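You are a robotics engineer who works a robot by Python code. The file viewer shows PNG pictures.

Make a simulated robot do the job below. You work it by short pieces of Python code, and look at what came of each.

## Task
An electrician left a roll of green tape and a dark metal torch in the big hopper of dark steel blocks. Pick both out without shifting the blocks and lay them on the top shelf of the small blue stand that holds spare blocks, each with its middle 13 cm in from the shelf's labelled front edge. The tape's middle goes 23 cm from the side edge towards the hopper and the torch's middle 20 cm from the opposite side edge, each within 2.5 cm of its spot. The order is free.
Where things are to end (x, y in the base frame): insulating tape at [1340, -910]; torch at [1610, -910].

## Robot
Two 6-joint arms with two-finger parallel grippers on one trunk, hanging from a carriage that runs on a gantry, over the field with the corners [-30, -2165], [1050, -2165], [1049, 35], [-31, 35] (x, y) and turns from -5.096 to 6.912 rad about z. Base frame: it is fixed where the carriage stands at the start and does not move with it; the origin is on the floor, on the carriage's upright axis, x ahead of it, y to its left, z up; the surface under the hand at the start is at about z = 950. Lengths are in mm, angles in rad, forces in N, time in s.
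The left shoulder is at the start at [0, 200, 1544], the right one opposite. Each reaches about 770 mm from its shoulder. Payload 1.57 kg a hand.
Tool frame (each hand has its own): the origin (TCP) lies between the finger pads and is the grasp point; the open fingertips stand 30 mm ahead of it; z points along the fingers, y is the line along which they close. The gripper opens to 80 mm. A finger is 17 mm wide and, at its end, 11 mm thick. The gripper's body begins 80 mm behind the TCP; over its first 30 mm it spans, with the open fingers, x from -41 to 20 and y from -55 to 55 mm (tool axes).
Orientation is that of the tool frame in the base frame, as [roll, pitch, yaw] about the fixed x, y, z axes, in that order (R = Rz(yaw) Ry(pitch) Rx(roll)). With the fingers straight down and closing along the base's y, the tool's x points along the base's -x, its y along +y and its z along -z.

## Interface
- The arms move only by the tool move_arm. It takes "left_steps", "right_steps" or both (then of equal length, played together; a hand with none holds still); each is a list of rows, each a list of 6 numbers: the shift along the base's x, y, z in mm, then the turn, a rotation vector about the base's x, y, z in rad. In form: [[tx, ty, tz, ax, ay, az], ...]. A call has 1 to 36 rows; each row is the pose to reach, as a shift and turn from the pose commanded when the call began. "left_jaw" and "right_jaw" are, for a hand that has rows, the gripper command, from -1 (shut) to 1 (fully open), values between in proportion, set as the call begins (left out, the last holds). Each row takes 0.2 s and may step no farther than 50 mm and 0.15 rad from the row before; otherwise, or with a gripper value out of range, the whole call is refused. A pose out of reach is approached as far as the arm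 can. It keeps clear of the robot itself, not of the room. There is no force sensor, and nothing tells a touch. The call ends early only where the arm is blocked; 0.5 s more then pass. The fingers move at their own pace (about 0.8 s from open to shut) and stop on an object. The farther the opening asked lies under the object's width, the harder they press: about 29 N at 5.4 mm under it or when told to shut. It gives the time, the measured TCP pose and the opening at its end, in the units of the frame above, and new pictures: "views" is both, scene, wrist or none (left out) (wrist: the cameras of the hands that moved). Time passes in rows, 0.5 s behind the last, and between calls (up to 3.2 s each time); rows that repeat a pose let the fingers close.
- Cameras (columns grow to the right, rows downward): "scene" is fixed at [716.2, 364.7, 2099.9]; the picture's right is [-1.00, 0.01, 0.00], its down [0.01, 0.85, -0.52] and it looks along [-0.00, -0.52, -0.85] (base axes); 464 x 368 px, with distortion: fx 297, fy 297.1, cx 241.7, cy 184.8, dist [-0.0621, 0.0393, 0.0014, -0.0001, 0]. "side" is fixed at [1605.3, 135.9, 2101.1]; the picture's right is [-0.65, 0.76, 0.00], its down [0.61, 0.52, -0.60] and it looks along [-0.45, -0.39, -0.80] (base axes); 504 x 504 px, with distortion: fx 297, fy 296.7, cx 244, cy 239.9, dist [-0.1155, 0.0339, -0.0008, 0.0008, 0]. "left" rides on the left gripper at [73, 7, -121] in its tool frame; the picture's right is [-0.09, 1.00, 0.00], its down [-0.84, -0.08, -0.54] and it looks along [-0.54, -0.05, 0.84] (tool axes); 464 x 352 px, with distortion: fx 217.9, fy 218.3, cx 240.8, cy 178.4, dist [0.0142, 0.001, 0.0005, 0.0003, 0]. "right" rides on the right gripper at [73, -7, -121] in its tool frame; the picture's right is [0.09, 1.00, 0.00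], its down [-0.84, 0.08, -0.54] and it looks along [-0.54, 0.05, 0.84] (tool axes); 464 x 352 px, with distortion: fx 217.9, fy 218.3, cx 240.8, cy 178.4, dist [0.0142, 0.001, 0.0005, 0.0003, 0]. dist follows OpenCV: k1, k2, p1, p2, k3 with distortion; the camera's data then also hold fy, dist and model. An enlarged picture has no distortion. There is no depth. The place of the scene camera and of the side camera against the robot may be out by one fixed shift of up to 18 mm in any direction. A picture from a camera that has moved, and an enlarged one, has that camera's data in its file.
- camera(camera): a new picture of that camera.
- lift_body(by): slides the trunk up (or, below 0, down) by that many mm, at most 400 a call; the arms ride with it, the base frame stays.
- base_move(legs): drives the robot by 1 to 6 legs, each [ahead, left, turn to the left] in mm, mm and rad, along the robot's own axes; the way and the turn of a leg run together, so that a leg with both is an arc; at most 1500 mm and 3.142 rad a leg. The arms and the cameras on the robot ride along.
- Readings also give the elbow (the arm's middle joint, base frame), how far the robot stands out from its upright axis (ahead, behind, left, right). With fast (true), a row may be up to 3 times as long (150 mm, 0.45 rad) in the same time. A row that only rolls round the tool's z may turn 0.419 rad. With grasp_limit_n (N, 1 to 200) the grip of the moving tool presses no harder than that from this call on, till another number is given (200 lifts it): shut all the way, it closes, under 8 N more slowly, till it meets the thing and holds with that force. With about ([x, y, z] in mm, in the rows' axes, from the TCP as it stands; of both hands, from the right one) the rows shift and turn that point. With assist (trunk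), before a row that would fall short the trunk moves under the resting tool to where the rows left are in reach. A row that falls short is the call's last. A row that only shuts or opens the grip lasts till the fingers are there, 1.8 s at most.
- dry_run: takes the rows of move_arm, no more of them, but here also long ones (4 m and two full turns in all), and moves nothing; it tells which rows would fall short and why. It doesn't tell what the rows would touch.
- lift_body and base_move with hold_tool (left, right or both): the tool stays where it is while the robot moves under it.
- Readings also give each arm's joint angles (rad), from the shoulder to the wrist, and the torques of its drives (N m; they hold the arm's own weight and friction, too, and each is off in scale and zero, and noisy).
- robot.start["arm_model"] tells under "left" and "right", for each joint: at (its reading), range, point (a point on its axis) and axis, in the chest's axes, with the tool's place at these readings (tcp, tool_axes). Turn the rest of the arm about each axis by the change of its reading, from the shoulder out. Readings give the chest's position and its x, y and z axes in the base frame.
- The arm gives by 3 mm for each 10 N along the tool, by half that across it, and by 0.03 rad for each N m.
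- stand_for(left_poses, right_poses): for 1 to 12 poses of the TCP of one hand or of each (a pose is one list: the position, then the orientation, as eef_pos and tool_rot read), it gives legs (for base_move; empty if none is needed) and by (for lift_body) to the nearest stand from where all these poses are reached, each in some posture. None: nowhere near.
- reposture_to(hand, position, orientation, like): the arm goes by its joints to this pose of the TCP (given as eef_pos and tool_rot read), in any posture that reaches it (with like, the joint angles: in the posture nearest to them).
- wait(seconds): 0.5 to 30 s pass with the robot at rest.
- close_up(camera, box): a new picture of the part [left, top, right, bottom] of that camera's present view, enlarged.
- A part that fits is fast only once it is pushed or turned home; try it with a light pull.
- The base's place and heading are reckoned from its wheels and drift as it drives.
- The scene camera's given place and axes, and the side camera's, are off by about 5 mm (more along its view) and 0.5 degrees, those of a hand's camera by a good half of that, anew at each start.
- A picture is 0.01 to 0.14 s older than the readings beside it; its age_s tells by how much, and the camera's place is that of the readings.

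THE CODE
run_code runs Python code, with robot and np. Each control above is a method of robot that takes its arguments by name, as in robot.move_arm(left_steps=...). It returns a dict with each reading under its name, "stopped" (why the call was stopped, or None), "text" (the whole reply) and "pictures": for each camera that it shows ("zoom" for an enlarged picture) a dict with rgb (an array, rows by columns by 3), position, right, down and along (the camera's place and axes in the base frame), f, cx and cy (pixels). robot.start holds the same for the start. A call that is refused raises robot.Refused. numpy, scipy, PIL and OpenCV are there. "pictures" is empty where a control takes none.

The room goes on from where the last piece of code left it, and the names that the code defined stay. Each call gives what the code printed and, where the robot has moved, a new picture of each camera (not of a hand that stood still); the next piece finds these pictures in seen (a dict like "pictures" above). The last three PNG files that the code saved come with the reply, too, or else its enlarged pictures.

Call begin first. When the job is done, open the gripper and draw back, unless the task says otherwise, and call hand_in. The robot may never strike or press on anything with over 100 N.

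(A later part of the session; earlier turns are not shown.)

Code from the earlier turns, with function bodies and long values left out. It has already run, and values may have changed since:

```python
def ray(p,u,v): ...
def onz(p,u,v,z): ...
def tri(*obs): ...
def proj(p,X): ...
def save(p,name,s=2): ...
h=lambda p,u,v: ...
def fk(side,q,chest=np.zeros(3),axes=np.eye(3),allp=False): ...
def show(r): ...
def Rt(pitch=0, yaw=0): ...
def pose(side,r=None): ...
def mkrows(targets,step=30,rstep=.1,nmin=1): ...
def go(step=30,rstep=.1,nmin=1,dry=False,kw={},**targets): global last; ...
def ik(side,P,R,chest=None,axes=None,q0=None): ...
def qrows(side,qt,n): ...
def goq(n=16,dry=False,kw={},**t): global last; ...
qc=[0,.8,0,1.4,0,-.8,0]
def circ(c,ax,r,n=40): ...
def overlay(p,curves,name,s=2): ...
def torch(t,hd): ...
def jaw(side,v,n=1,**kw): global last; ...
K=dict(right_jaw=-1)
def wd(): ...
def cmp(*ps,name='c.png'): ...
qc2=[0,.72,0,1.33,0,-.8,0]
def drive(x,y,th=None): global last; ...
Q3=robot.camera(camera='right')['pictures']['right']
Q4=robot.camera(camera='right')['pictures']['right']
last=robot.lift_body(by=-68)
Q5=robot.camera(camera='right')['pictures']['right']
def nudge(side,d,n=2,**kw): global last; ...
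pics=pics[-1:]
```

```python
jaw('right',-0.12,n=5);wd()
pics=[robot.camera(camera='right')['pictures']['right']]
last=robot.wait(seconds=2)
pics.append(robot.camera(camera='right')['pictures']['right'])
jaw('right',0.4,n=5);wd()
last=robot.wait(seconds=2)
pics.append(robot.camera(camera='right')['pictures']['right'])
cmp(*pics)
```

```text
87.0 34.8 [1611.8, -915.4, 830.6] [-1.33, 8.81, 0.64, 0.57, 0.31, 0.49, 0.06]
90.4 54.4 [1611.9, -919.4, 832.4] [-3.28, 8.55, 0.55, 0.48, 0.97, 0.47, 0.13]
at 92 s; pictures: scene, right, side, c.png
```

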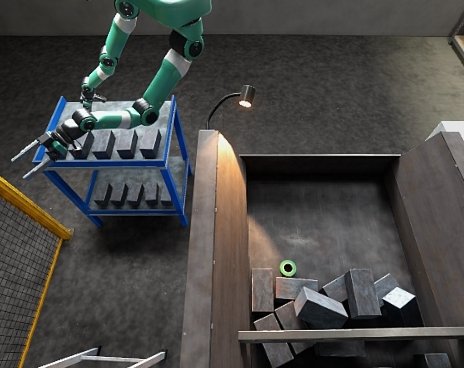

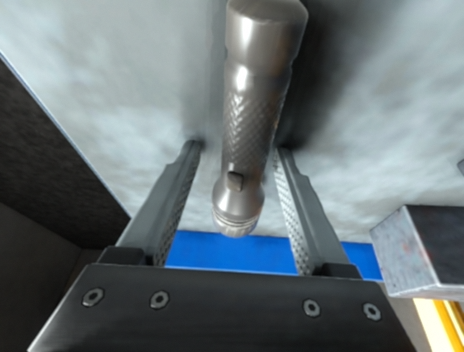

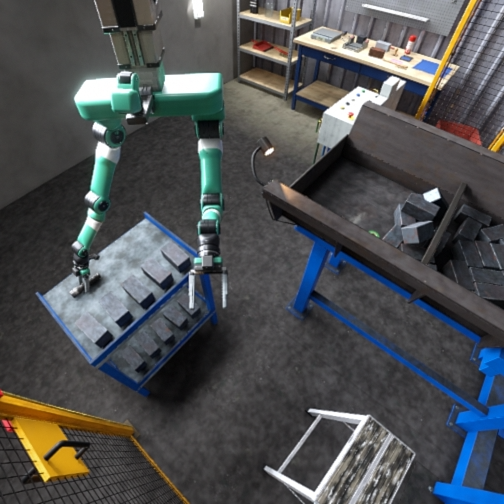

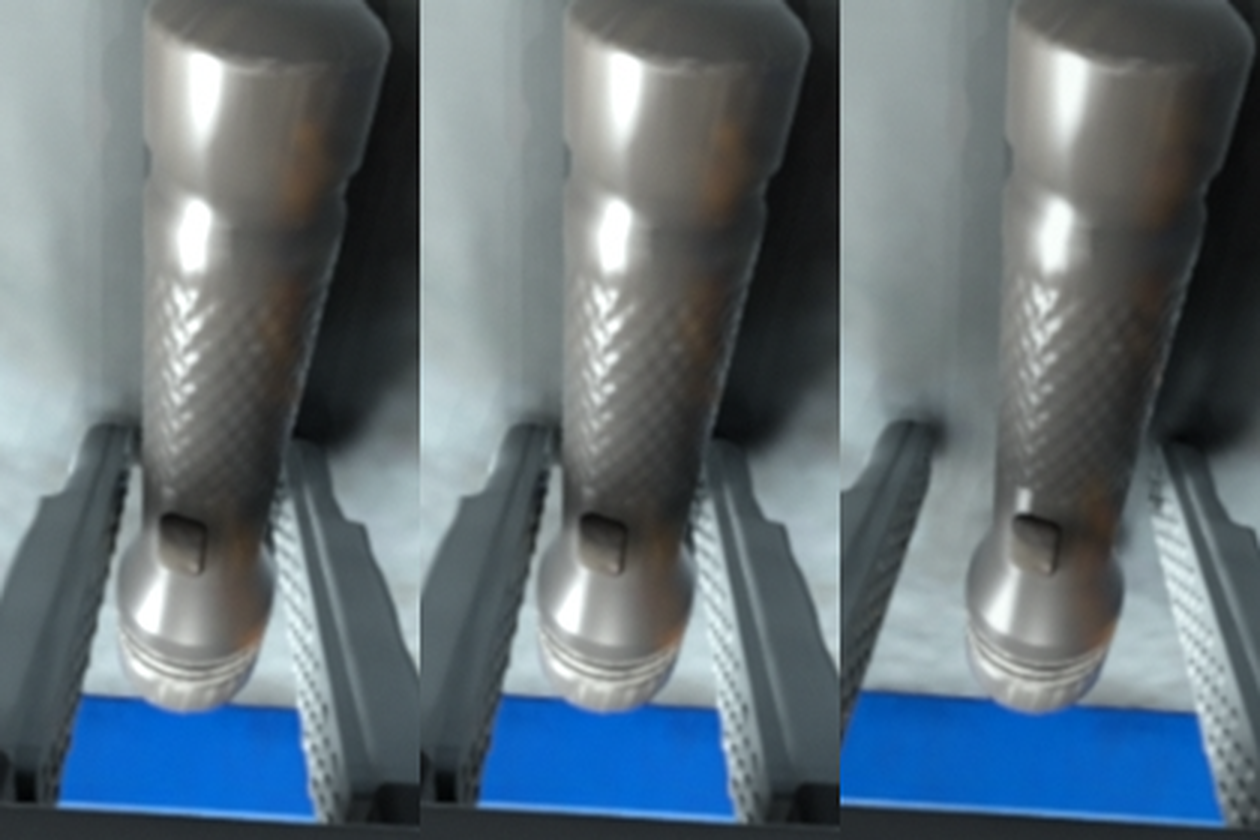

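```python
nudge('right',[0,0,8],n=4)
nudge('right',[0,0,32],n=5)
last=robot.lift_body(by=100);wd()
T1=robot.camera(camera='right')['pictures']['right']
cv=torch([1526,-914,815],[1693,-914,822])+[np.array([[1809,-1046,800],[1500,-1044,800]])]
overlay(T1,cv,'a.png')
```

```text
None [1611.5, -913.9, 838.2] [-3.141, 0.397, 3.136] 55.7 [0.26, 9.57, 0.69, 2.11, 0.01, 0.23, 0.05]
None [1611.1, -914.3, 868.1] [-3.141, 0.397, 3.136] 55.7 [0.43, 8.88, 0.68, 2.42, 0.02, 0.21, 0.04]
97.2 55.7 [1609.6, -915.0, 968.1] [0.02, 8.84, 0.65, 2.51, -0.02, 0.23, 0.04]
at 97 s; pictures: scene, right, left, side, a.png
```

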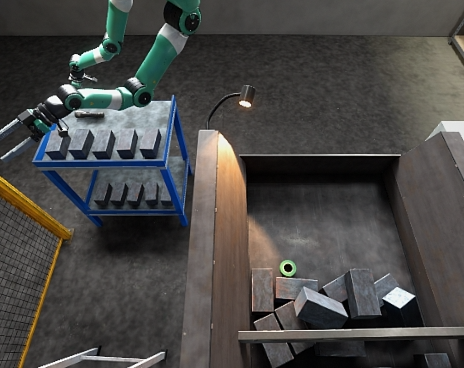

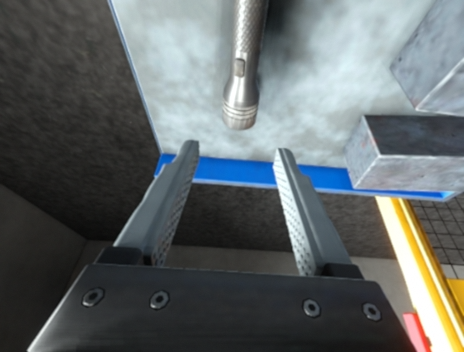

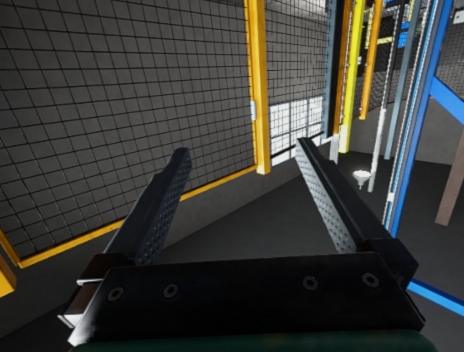

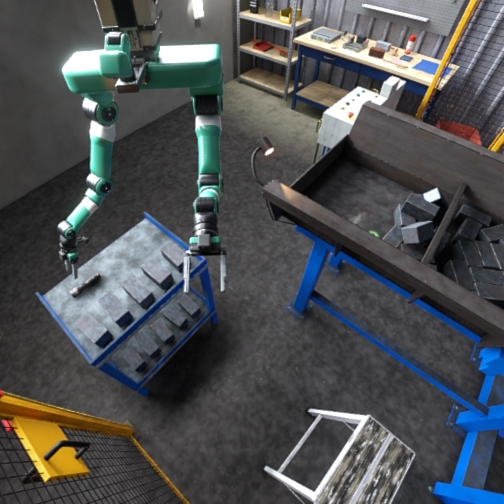

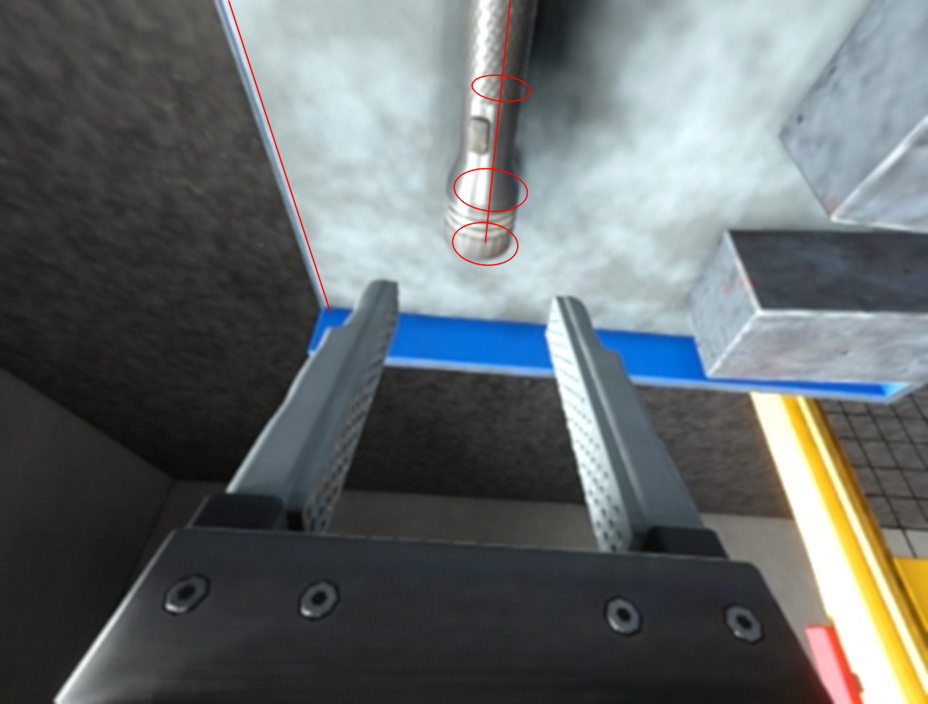

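```python
last=robot.lift_body(by=78);wd()
goq(right=qc,n=24,kw=dict(right_jaw=1));wd()
drive(1000,-790)
drive(*last['robot x, y, heading'][:2],0)
z=robot.close_up(camera='scene',box=[40,85,190,175]);ZS1=z['pictures']['zoom'];save(ZS1,'a.png')
drive(900,0,0)
drive(170,25,0)
show(last)
```

```text
98.8 55.7 [1610.4, -914.7, 1045.6] [-0.02, 9.05, 0.73, 2.48, -0.03, 0.21, 0.01]
104.2 79.8 [1673.3, -473.4, 1517.3] [0.29, 14.23, 0.72, 2.62, 0.09, 1.08, 0.03]
None [996.8, -789.9, 0.75] 79.8 80.1
None [998.9, -790.5, 0.019] 79.8 80.1
None [905.7, -16.1, 0.001] 79.8 80.1
None [177.8, 26.7, 0.006] 79.8 80.1
stopped None
t 116.1
left_eef_pos [845.0, 232.1, 1515.3]
left_tool_rot [-3.124, 1.399, -3.117]
left_gripper_width 80.1
left_joint angles [0.003, 0.799, 0.0, 1.398, 0.01, -0.798, -0.005]
left_elbow [413.0, 229.8, 1445.9]
right_eef_pos [845.8, -168.7, 1516.6]
right_tool_rot [-3.115, 1.401, -3.108]
right_gripper_width 79.8
right_joint angles [0.002, 0.799, 0.0, 1.403, 0.003, -0.803, -0.007]
right_elbow [415.8, -173.1, 1442.1]
trunk travel left (down, up) [-630.0, 6.0]
robot x, y, heading [177.8, 26.7, 0.006]
chest position [174.5, 27.1, 1631.1]
at 116 s; pictures: scene, right, left, side, a.png
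```

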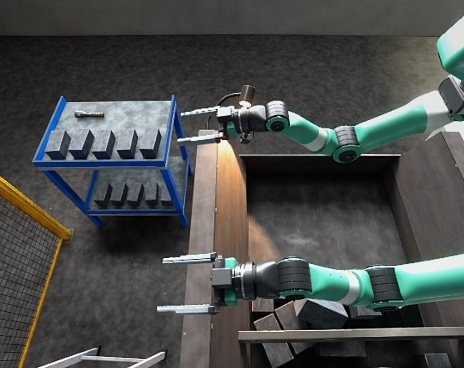

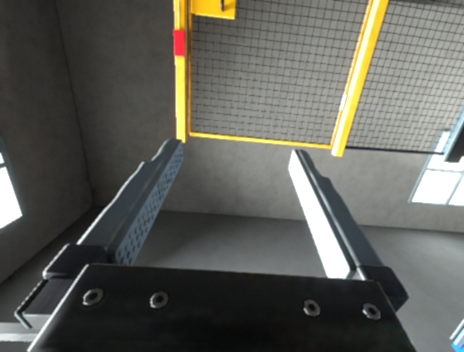

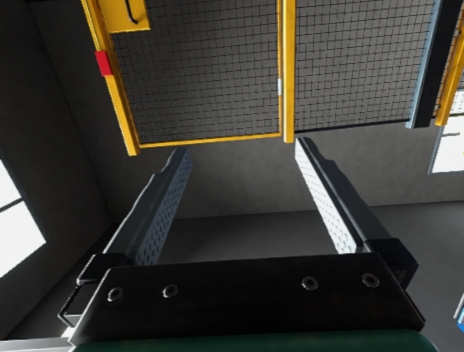

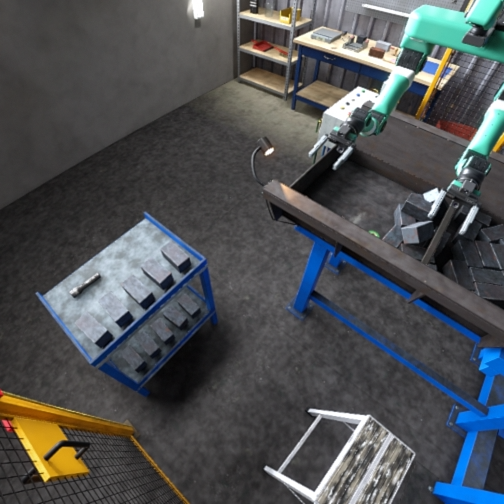

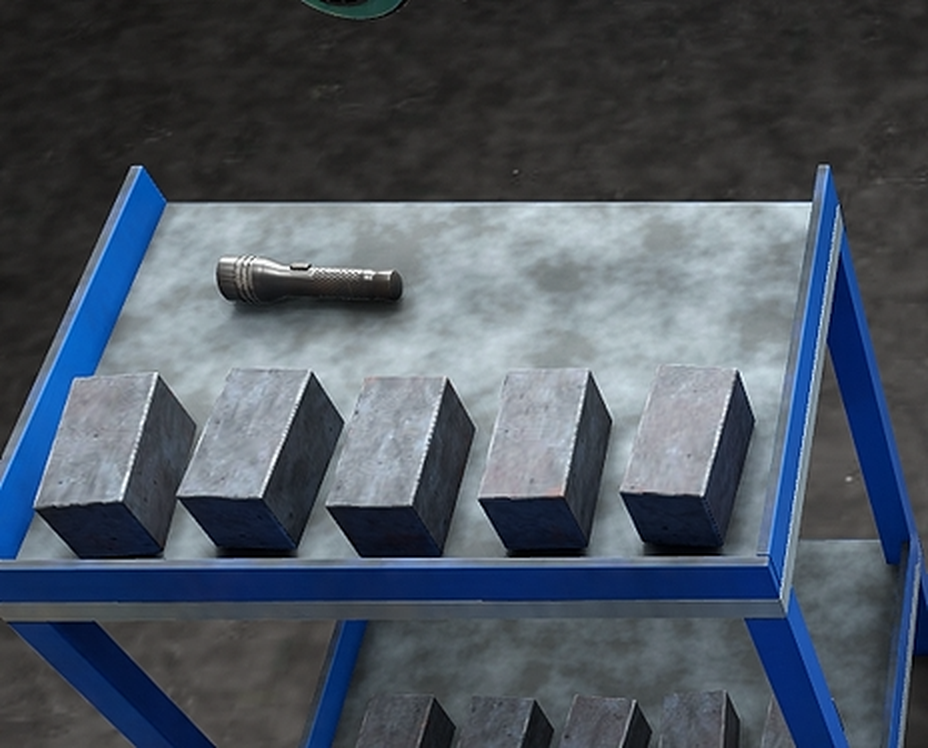

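```python
I3=np.eye(3)
for c in ([170,25,1631],[170,25,1590],[200,25,1631],[200,25,1590],[140,25,1590]):
  for tilt in (0,.25):
    print(c,tilt,[ (z,)+ik('right',np.array([536,42,z]),Rt(tilt,1.35),chest=c,axes=I3,q0=[-.5,.4,0,.6,.2,-.8,.7]) for z in (982,1030,1070)])
for q in ([0,.36,0,.96,0,-.9,0],[0,.1,0,1.25,0,-.93,0],[0,0,0,1.4,0,-.93,0]):
    print(fk('right',q,np.array([10,25,1631.]))[0])
```

```text
[170, 25, 1631] 0 [(982, array([-0.534,  0.656,  0.   ,  0.251,  0.   , -0.832, -0.816]), 52.1), (1030, array([-0.534,  0.727,  0.   ,  0.251,  0.   , -0.943, -0.816]), 22.3), (1070, array([-0.534,  0.855,  0.   ,  0.107,  0.   , -0.96 , -0.816]), 1.0)]
[170, 25, 1631] 0.25 [(982, array([-0.437,  0.611,  0.   ,  0.251,  0.293, -0.687, -1.118]), 35.6), (1030, array([-0.431,  0.682,  0.   ,  0.251,  0.278, -0.794, -1.1  ]), 3.5), (1070, array([-0.428,  0.679,  0.   ,  0.398,  0.25 , -0.96 , -1.057]), 19.8)]
[170, 25, 1590] 0 [(982, array([-0.534,  0.717,  0.   ,  0.251,  0.   , -0.926, -0.816]), 26.5), (1030, array([-0.534,  0.858,  0.   ,  0.103,  0.   , -0.96 , -0.816]), 0.6), (1070, array([-0.534,  0.933,  0.   ,  0.035,  0.   , -0.96 , -0.816]), 24.3)]
[170, 25, 1590] 0.25 [(982, array([-0.432,  0.671,  0.   ,  0.251,  0.28 , -0.778, -1.103]), 8.0), (1030, array([-0.428,  0.683,  0.   ,  0.392,  0.25 , -0.96 , -1.057]), 20.5), (1070, array([-0.423,  0.916,  0.   ,  0.035,  0.275, -0.885, -1.103]), 40.7)]
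[200, 25, 1631] 0 [(982, array([-0.573,  0.631,  0.   ,  0.251,  0.   , -0.83 , -0.777]), 36.3), (1030, array([-0.573,  0.704,  0.   ,  0.251,  0.   , -0.946, -0.777]), 5.8), (1070, array([-0.573,  0.863,  0.   ,  0.035,  0.   , -0.923, -0.777]), 14.6)]
[200, 25, 1631] 0.25 [(982, array([-0.469,  0.582,  0.   ,  0.251,  0.3  , -0.671, -1.099]), 19.3), (1030, array([-0.465,  0.483,  0.   ,  0.623,  0.237, -0.96 , -1.008]), 5.9), (1070, array([-0.461,  0.617,  0.   ,  0.456,  0.249, -0.96 , -1.024]), 37.3)]
[200, 25, 1590] 0 [(982, array([-0.573,  0.692,  0.   ,  0.251,  0.   , -0.928, -0.777]), 10.1), (1030, array([-0.573,  0.865,  0.   ,  0.035,  0.   , -0.926, -0.777]), 15.1), (1070, array([-0.573,  0.908,  0.   ,  0.035,  0.   , -0.96 , -0.777]), 40.4)]
[200, 25, 1590] 0.25 [(982, array([-0.465,  0.47 ,  0.   ,  0.637,  0.236, -0.96 , -1.007]), 0.1), (1030, array([-0.461,  0.622,  0.   ,  0.449,  0.249, -0.96 , -1.025]), 38.1), (1070, array([-0.453,  0.891,  0.   ,  0.035,  0.277, -0.886, -1.08 ]), 59.4)]
[140, 25, 1590] 0 [(982, array([-0.5  ,  0.74 ,  0.   ,  0.251,  0.   , -0.923, -0.85 ]), 43.6), (1030, array([-0.5  ,  0.866,  0.   ,  0.128,  0.   , -0.96 , -0.85 ]), 18.1), (1070, array([-0.5  ,  0.958,  0.   ,  0.035,  0.   , -0.96 , -0.85 ]), 12.9)]
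[140, 25, 1590] 0.25 [(982, array([-0.405,  0.698,  0.   ,  0.251,  0.275, -0.785, -1.12 ]), 25.8), (1030, array([-0.4  ,  0.724,  0.   ,  0.366,  0.249, -0.96 , -1.081]), 2.0), (1070, array([-0.396,  0.938,  0.   ,  0.035,  0.273, -0.88 , -1.122]), 21.4)]
[ 459.124 -174.569 1063.032]
[ 387.252 -174.572 1043.31 ]
[ 371.258 -174.573 1054.5  ]
at 116 s; pictures: none, as the robot has not moved
```

```python
drive(0,25,0)
goq(right=[0,.36,0,.96,0,-.9,0],n=24);wd()
goq(right=[0,0.02,0,1.38,0,-.92,0],n=8);wd()
drive(165,25,0);wd()
qp,e=ik('right',np.array([510,-10,1045]),Rt(.42,.95),q0=[-.5,.3,0,.9,.2,-.8,-.5]);print(qp,e)
goq(right=qp,n=14,dry=True)
```

```text
None [-5.6, 23.8, -0.002] 79.8 80.1
123.1 79.8 [446.9, -173.2, 1063.1] [0.01, 9.98, 0.58, 2.32, -0.02, 0.26, 0.05]
125.2 79.8 [365.3, -175.0, 1055.5] [-0.54, 5.98, 0.33, 2.94, -0.08, 0.31, 0.09]
None [167.0, 31.1, 0.007] 79.8 80.1
126.8 79.8 [537.2, -171.6, 1055.5] [0.14, 6.07, 0.58, 2.53, 0.01, 0.46, 0.07]
[-0.296  0.165  0.     1.133  0.304 -0.96  -0.78 ] 9.8
right [[ 538. -160. 1053.]
 [ 538. -136. 1049.]
 [ 536. -113. 1046.]
 [ 533.  -89. 1043.]
 [ 529.  -65. 1041.]
 [ 523.  -42. 1039.]
 [ 517.  -19. 1038.]]
every row is in reach
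at 127 s; pictures: scene, right, left, side
```

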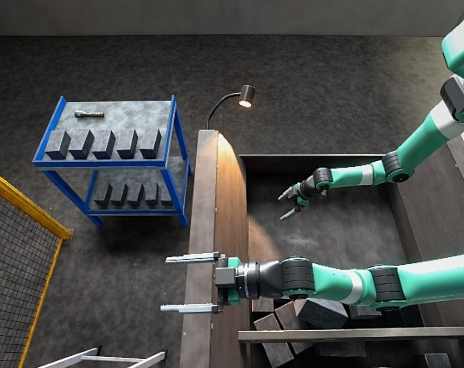

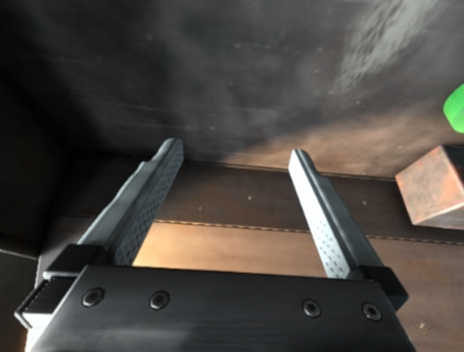

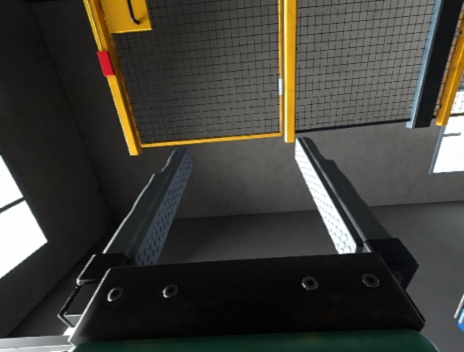

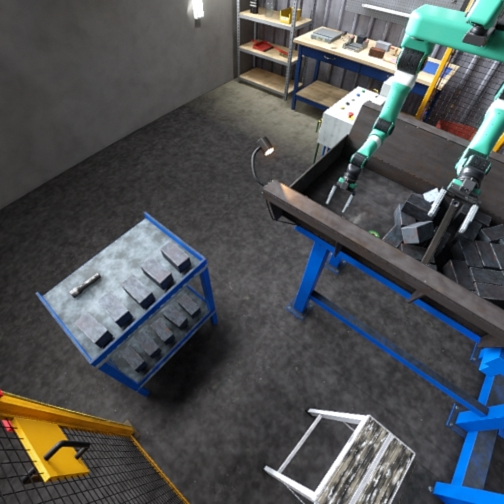

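```python
qp,e=ik('right',np.array([510,-10,1035]),Rt(.42,.95),q0=[-.5,.3,0,.9,.2,-.8,-.5]);print(qp,e)
goq(right=qp,n=14);show(last)
U1=robot.camera(camera='right')['pictures']['right']
def tape(x,y,z=950): return [circ([x,y,z+19],[0,0,1],31.5),circ([x,y,z],[0,0,1],31.5),circ([x,y,z+19],[0,0,1],17)]
blk=[np.array([[591,97,950],[591,97,1025],[445,117,1025],[445,117,950],[591,97,950]]),np.array([[607,67,950],[607,67,1025],[682,66,1025],[682,66,950],[607,67,950]])]
overlay(U1,tape(536,48)+blk,'a.png')
```

```text
[-0.291  0.176  0.     1.105  0.308 -0.96  -0.791] 1.9
stopped None
t 130.0
left_eef_pos [839.7, 230.1, 1516.2]
left_tool_rot [-3.119, 1.4, -3.12]
left_gripper_width 80.1
left_joint angles [0.003, 0.799, 0.0, 1.398, 0.009, -0.798, -0.003]
left_elbow [407.9, 228.5, 1444.1]
right_eef_pos [509.9, -9.4, 1035.0]
right_tool_rot [-3.138, 0.422, -2.192]
right_gripper_width 79.8
right_joint angles [-0.297, 0.171, 0.0, 1.115, 0.302, -0.963, -0.78]
right_elbow [247.1, -148.7, 1339.4]
trunk travel left (down, up) [-630.0, 6.0]
robot x, y, heading [167.4, 31.2, 0.007]
chest position [167.3, 27.4, 1630.3]
at 130 s; pictures: scene, right, side, a.png
```

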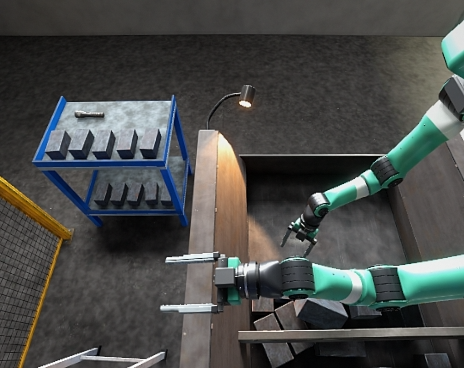

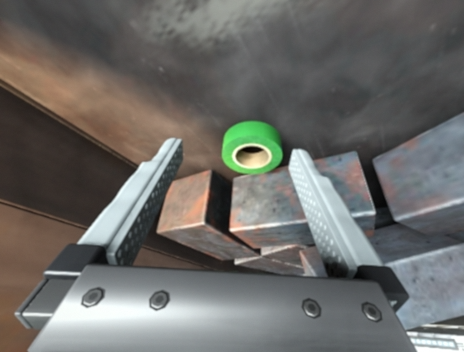

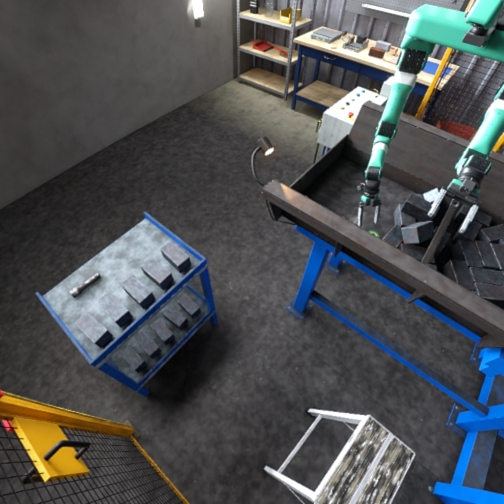

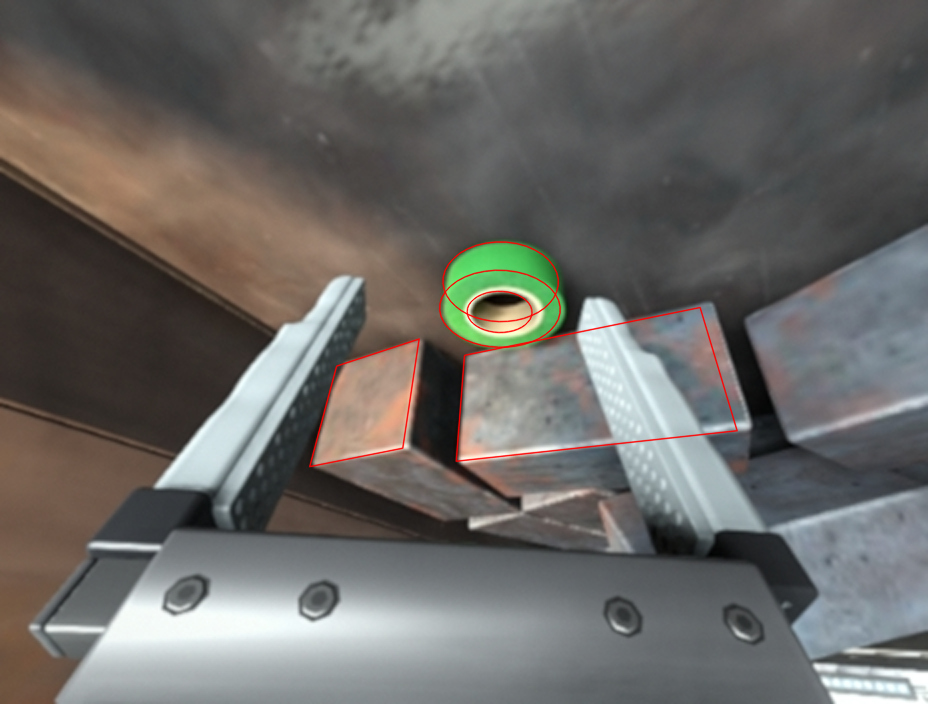

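```python
print(onz(*h(U1,503,312),969))
tp=np.array([534.3,49.]);dv=np.array([np.cos(.95),np.sin(.95)])
g=tp-9*dv
print(ik('right',np.r_[g,1033],Rt(.4,.95)),ik('right',np.r_[g,983],Rt(.4,.95),chest=[167,27,1595]))
go(right=(np.r_[g,1035],Rt(.4,.95)),step=10);wd()
last=robot.lift_body(by=-32);wd()
U2=robot.camera(camera='right')['pictures']['right']
P,T=pose('right')
def fingers(P,T,w=80):
    out=[]
    for s in (-1,1):
        c=np.array([[-8.5,s*w/2,30],[8.5,s*w/2,30],[8.5,s*(w/2+11),30],[-8.5,s*(w/2+11),30],[-8.5,s*w/2,30]])
        out.append(c@T.T+P)
    return out
overlay(U2,tape(*tp)+blk+fingers(P,T)+fingers(np.r_[g,983.5],Rt(.4,.95)),'a.png')
```

```text
[533.892  48.491 969.   ]
(array([-0.427,  0.347,  0.   ,  0.853,  0.257, -0.864, -0.653]), 0.0) (array([-0.428,  0.402,  0.   ,  0.685,  0.285, -0.755, -0.694]), 0.0)
131.6 79.8 [530.5, 41.8, 1034.0] [-0.41, 9.66, 0.64, 1.81, 0.25, 0.35, 0.04]
132.7 79.8 [529.8, 41.1, 1003.0] [-0.04, 9.72, 0.49, 1.83, 0.25, 0.32, 0.03]
at 133 s; pictures: scene, right, left, side, a.png
```

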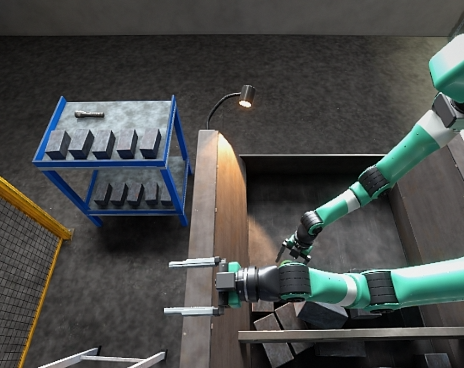

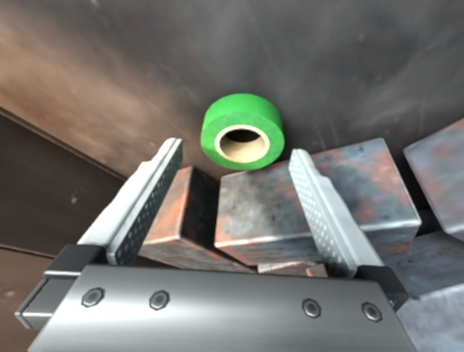

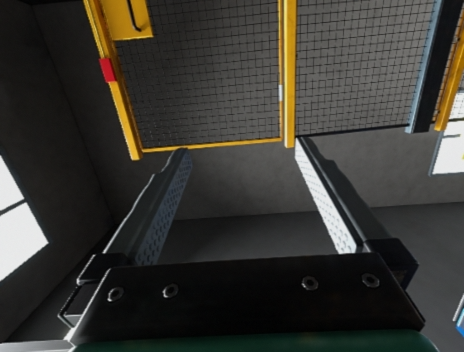

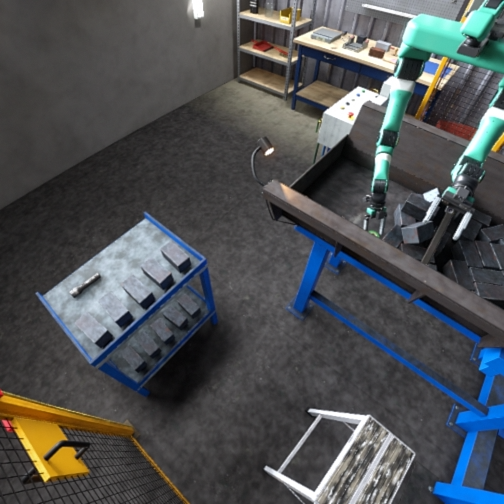

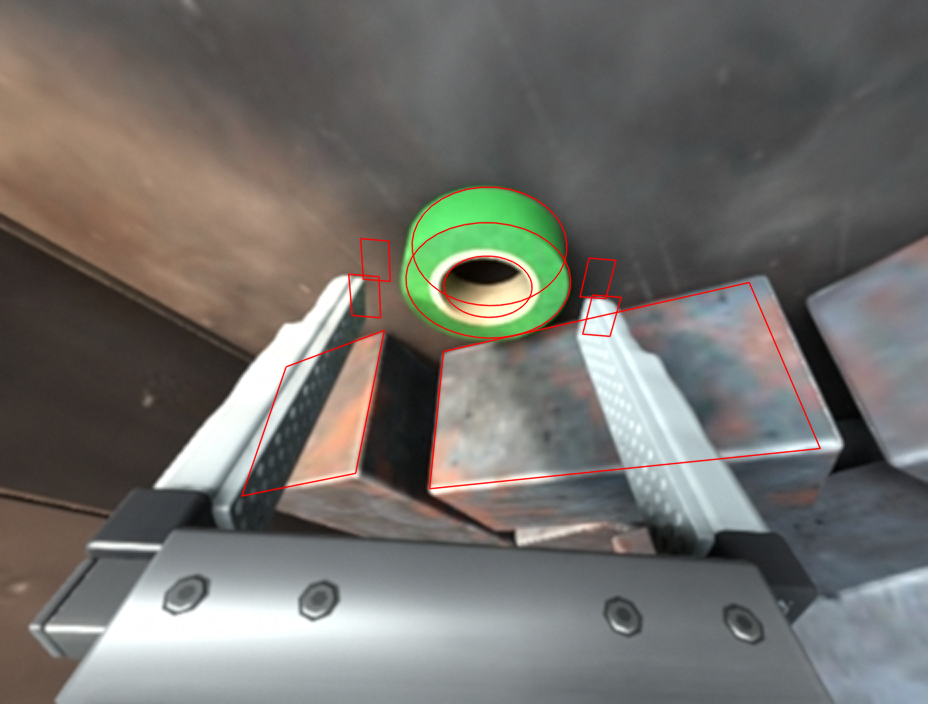

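```python
g2=g+3*Rt(.4,.95)[:2,1]
go(right=(np.r_[g2,1000],Rt(.4,.95)),step=3);wd()
go(right=(np.r_[g2,983.5],Rt(.4,.95)),step=4);wd()
U3=robot.camera(camera='right')['pictures']['right'];save(U3,'a.png')
jaw('right',-1,n=6);wd()
G_tape=pose('right')
U4=robot.camera(camera='right')['pictures']['right'];save(U4,'b.png')
```

```text
133.6 79.8 [527.9, 42.7, 1000.5] [-0.11, 8.97, 0.34, 2.02, 0.22, 0.25, 0.06]
134.9 79.8 [525.7, 43.4, 983.3] [0.05, 9.95, 0.66, 1.3, 0.18, 0.27, 0.05]
136.7 60.8 [525.6, 43.4, 983.4] [0.01, 9.78, 0.66, 1.79, 0.18, 0.21, 0.07]
at 137 s; pictures: scene, right, side, a.png, b.png
```

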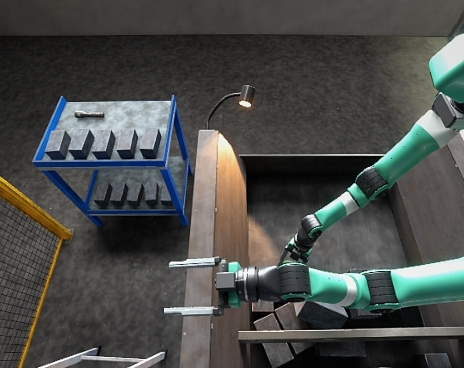

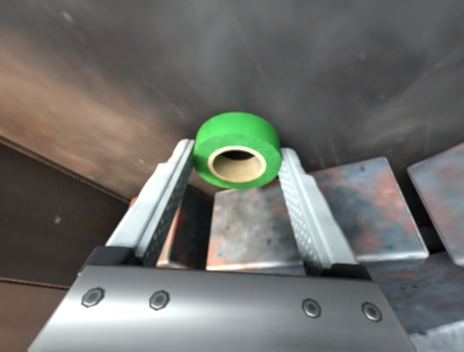

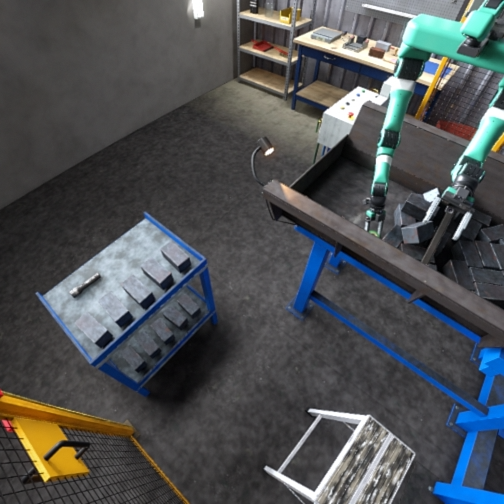

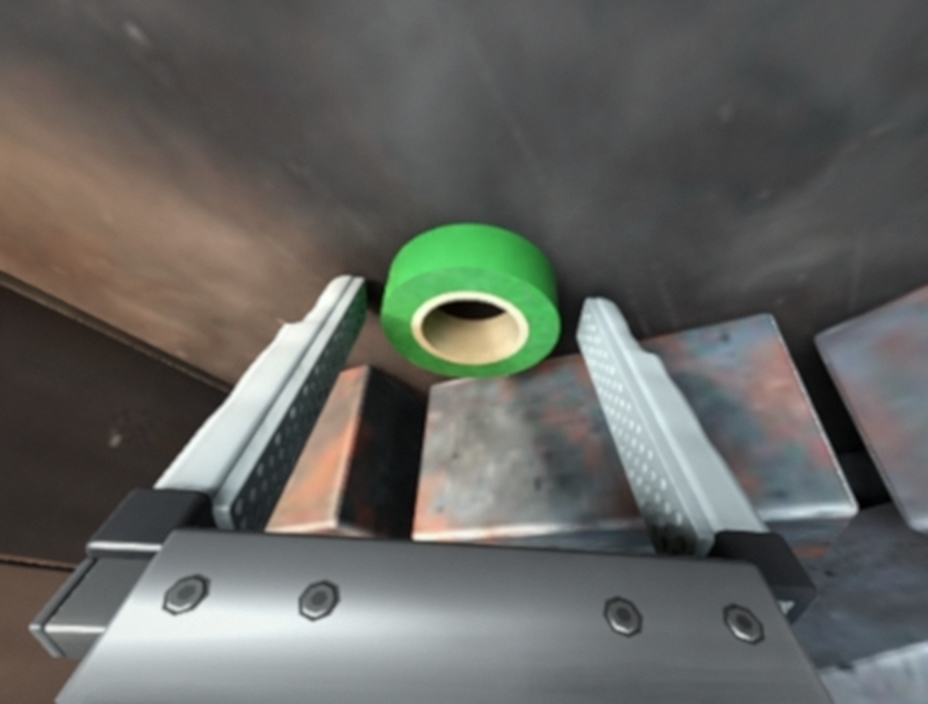

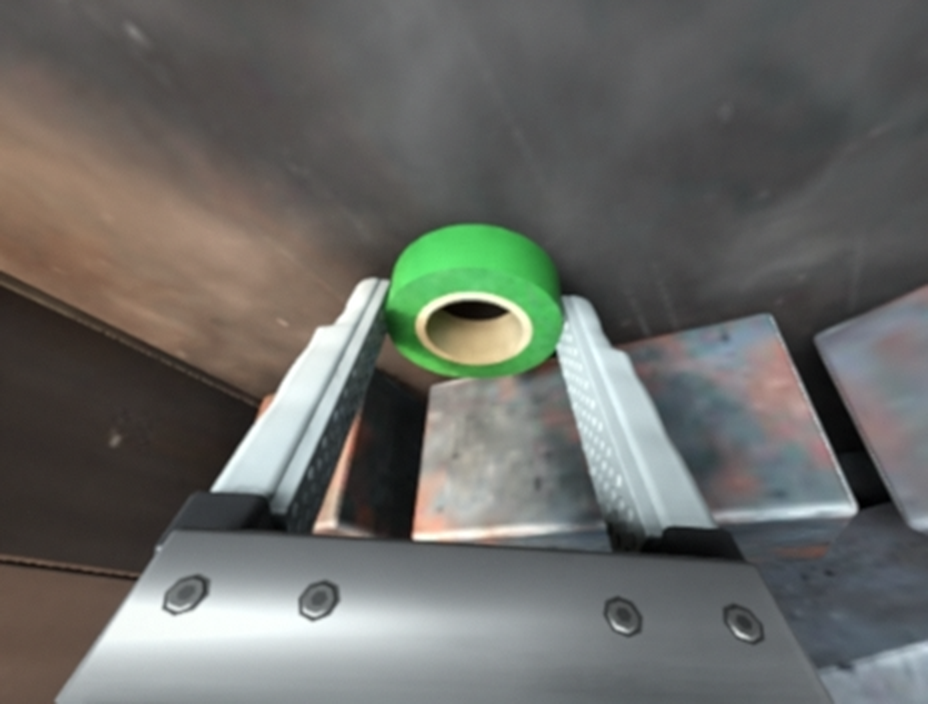

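```python
P,T=G_tape
c=onz(*h(U4,474,326),969);print(c,T.T@(c-P),T.T@(c-[0,0,9.5]-P))
tape_tool=T.T@(c-[0,0,9.5]-P)
go(right=([521,30,1005],None),step=5,kw=K);wd()
V1=robot.camera(camera='right')['pictures']['right']
last=robot.wait(seconds=3)
last=robot.lift_body(by=32);wd()
go(right=([520,-30,1035],None),step=10,kw=K);wd()
V2=robot.camera(camera='right')['pictures']['right']
cmp(U4,V1,V2)
```

```text
[531.65   48.726 969.   ] [-1.661 -1.83  16.317] [ 2.021 -1.844 25.074]
138.3 60.8 [521.6, 30.4, 1002.9] [0.3, 8.77, 0.7, 2.47, 0.14, 0.18, 0.09]
142.4 60.8 [521.8, 30.1, 1035.0] [0.06, 8.68, 0.7, 2.38, 0.19, 0.16, 0.05]
144.0 60.8 [520.2, -3.9, 1033.6] [0.28, 8.4, 0.59, 2.43, 0.21, 0.3, 0.01]
at 144 s; pictures: scene, right, left, side, c.png
```

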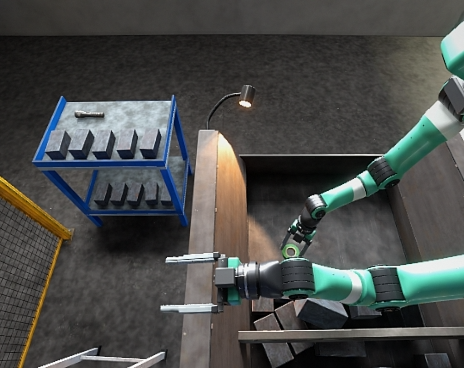

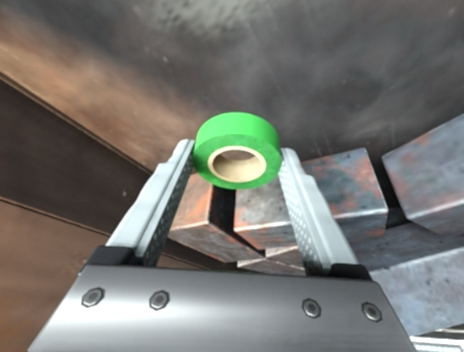

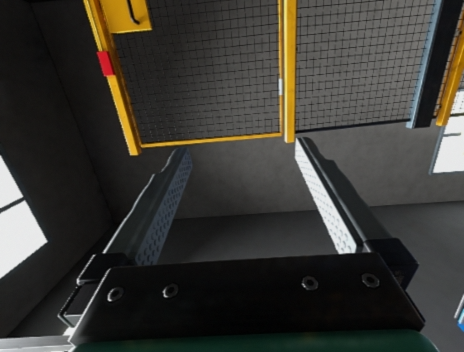

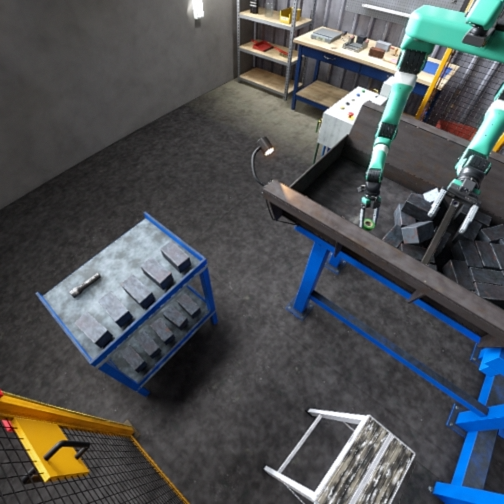

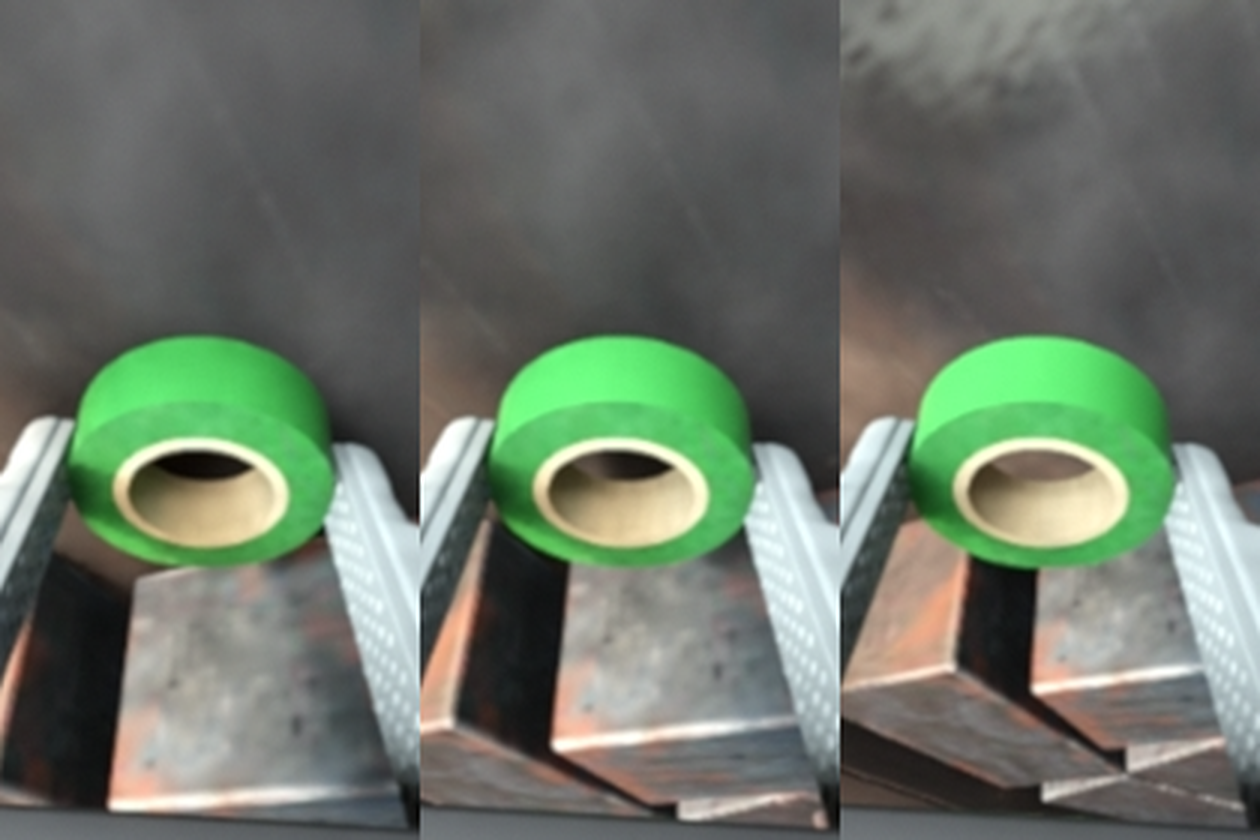

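```python
print(last['text'])
goq(right=[0,0.04,0,1.36,0,-.92,0],n=18,kw=K);wd()
if last['right_gripper_width']>55:
    drive(0,20,0);wd()
    q0=np.array(last['right_joint angles'])
    for f in (.15,.35):
        if last['right_gripper_width']<55: break
        goq(right=q0+(np.array(qc2)-q0)*f,n=10,kw=K);wd()
V3=robot.camera(camera='right')['pictures']['right'];cmp(U4,V3)
```

```text
t: 144.0
left_eef_pos: [839.5, 230.7, 1516.1]
left_tool_rot: [-3.121, 1.4, -3.12]
left_gripper_width: 80.1
left_joint angles: [0.003, 0.801, 0.0, 1.4, 0.01, -0.803, -0.005]
left_joint torques: [-0.78, 12.71, -0.58, 4.9, 0.04, 1.12, 0.14]
left_elbow: [405.5, 230.5, 1439.5]
right_eef_pos: [520.2, -3.9, 1033.6]
right_tool_rot: [-3.136, 0.403, -2.191]
right_gripper_width: 60.8
right_joint angles: [-0.311, 0.22, 0.0, 1.059, 0.281, -0.963, -0.757]
right_joint torques: [0.28, 8.4, 0.59, 2.43, 0.21, 0.3, 0.01]
right_elbow: [260.9, -145.5, 1342.4]
right hand out of reach, approached as far as the arm can: row 5 (row 5: joint 5 at its end (1 is at the shoulder); short by 8.0 mm and 0.0 rad)
right joints allow a turn about the tool's z of: [3.665, -2.094]
trunk travel left (down, up): [-630.0, 6.0]
robot x, y, heading: [167.4, 31.2, 0.007]
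stands out: [703.0, 94.0, 263.0, 279.0]
chest position: [167.3, 27.4, 1628.8]
chest axes: [[1.0, 0.0039, -0.0001], [-0.0039, 1.0, 0.0], [0.0001, 0.0, 1.0]]
148.0 60.8 [543.4, -170.9, 1054.0] [0.29, 6.29, 0.61, 2.9, -0.1, 0.44, 0.1]
None [-1.4, 21.0, -0.007] 60.8 80.1
149.6 60.8 [372.7, -182.7, 1054.5] [0.24, 7.43, 0.67, 2.41, -0.01, 0.4, 0.05]
152.2 60.8 [432.7, -183.1, 1097.8] [0.21, 7.75, 0.53, 3.23, 0.01, 0.65, 0.07]
154.8 60.8 [500.3, -185.1, 1161.4] [-0.24, 9.62, 0.34, 3.45, -0.06, 0.69, 0.09]
at 155 s; pictures: scene, right, left, side, c.png
```

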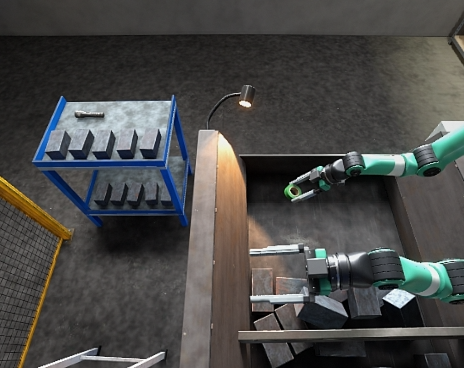

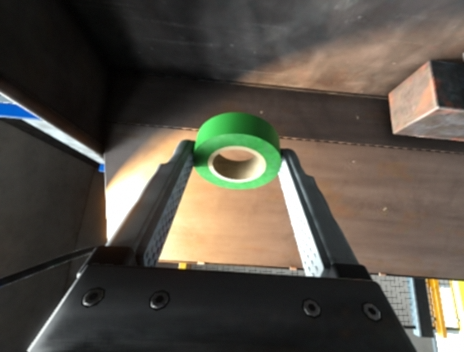

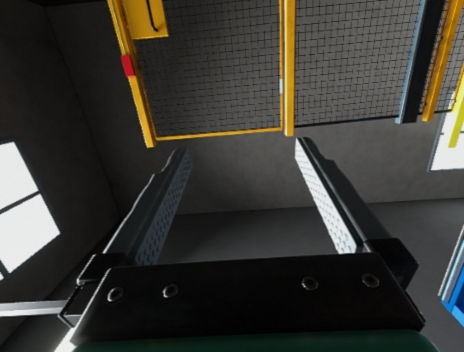

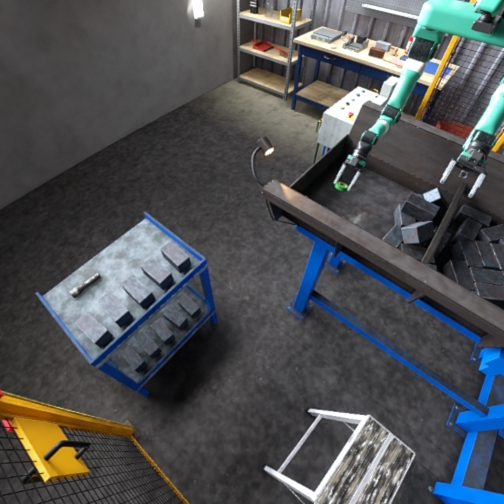

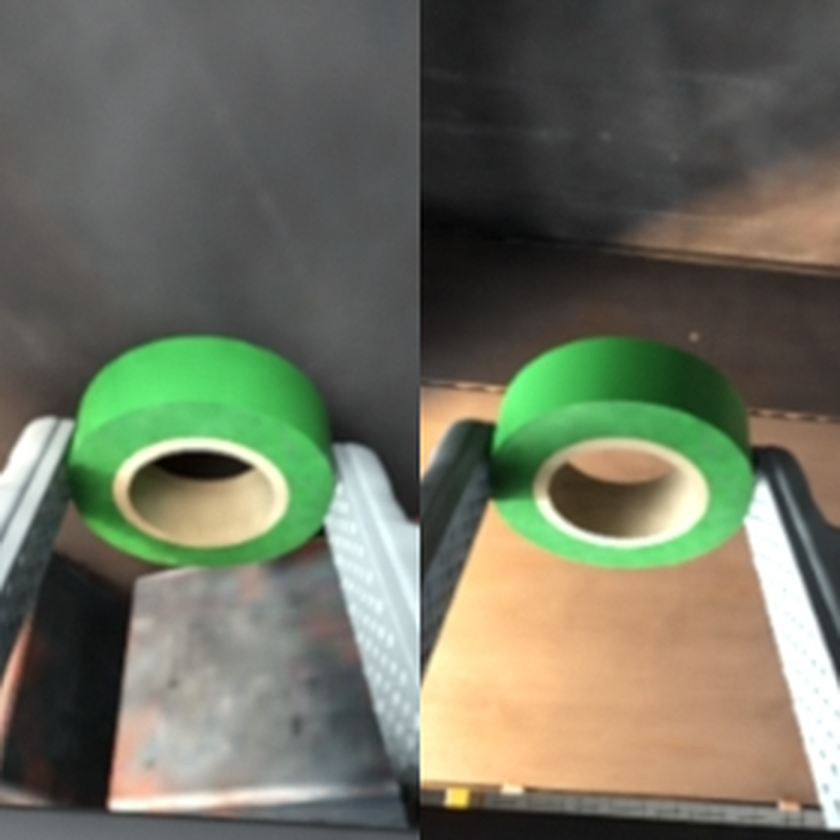

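```python
goq(right=qc2,n=20,kw=K);wd()
if last['right_gripper_width']>55:
    drive(860,0,0)
    if last['right_gripper_width']>55 and not last['stopped']: drive(990,-975,0)
show(last)
```

```text
159.3 60.8 [658.1, -186.8, 1429.5] [-0.55, 14.46, 0.33, 3.1, -0.11, 1.1, 0.1]
None [852.4, -0.8, -0.005] 60.8 80.1
None [990.7, -966.9, -0.0] 60.8 80.1
stopped None
t 168.8
left_eef_pos [1665.7, -767.1, 1515.9]
left_tool_rot [-3.122, 1.398, -3.123]
left_gripper_width 80.1
left_joint angles [0.003, 0.801, 0.0, 1.4, 0.009, -0.803, -0.003]
left_elbow [1233.2, -768.8, 1438.1]
right_eef_pos [1655.4, -1167.6, 1429.0]
right_tool_rot [-3.137, 1.25, -3.137]
right_gripper_width 60.8
right_joint angles [0.002, 0.716, 0.0, 1.33, 0.002, -0.796, -0.002]
right_elbow [1218.4, -1165.9, 1423.4]
trunk travel left (down, up) [-628.0, 8.0]
robot x, y, heading [990.7, -966.9, -0.0]
chest position [994.9, -968.1, 1628.7]
at 169 s; pictures: scene, right, left, side
```

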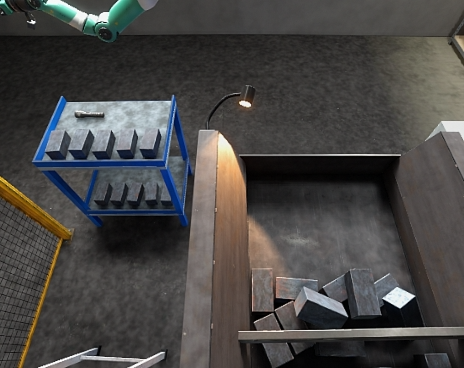

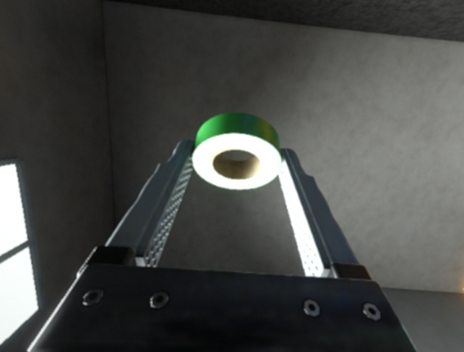

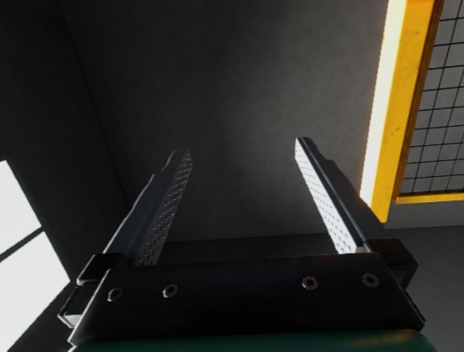

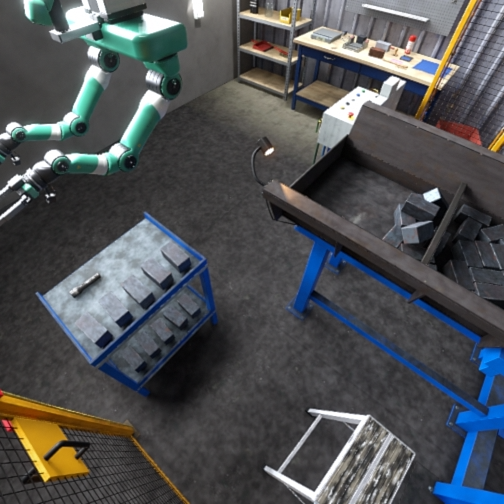

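```python
qq,e=ik('right',np.array([1333,-917,1050]),Rt(.42,.64),q0=[-.6,.3,0,1,0,-.9,0]);print(qq,e)
q1=qq.copy();q1[0]=-.3
goq(right=q1,n=28,kw=K);wd()
W0=robot.camera(camera='right')['pictures']['right']
goq(right=qq,n=10,kw=K);wd()
W1=robot.camera(camera='right')['pictures']['right']
last=robot.lift_body(by=-120);wd()
W2=robot.camera(camera='right')['pictures']['right']
edge=[np.array([[1110,-1040,800],[1810,-1040,800],[1810,-540,800],[1110,-540,800],[1110,-1040,800]])]
edge=[np.concatenate([np.linspace(a,b,30) for a,b in zip(edge[0][:-1],edge[0][1:])])]
def vis(p,c):
    X=(c-p['position'])@p['along'];uv=proj(p,c);m=(X>30)&(abs(uv[:,0]-232)<300)&(abs(uv[:,1]-176)<250)
    segs=np.split(np.arange(len(c)),np.where(np.diff(m.astype(int))!=0)[0]+1)
    return [c[s] for s in segs if m[s[0]] and len(s)>1]
for p,n in ((W0,'a'),(W1,'b'),(W2,'c')): overlay(p,vis(p,edge[0])+torch([1526,-910,815],[1693,-910,822]),n+'.png')
```

```text
[-0.636  0.254  0.     1.077  0.001 -0.911 -0.002] 0.0
174.9 60.8 [1396.7, -1044.0, 1049.4] [0.09, 8.6, 0.55, 2.59, 0.09, 0.34, 0.02]
177.3 60.8 [1332.0, -916.7, 1051.6] [0.38, 8.43, 0.56, 2.48, 0.07, 0.35, 0.03]
179.4 60.8 [1332.9, -918.2, 931.9] [-0.17, 9.28, 0.62, 2.01, -0.05, 0.48, 0.09]
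at 179 s; pictures: scene, right, left, side, a.png, b.png, c.png
```

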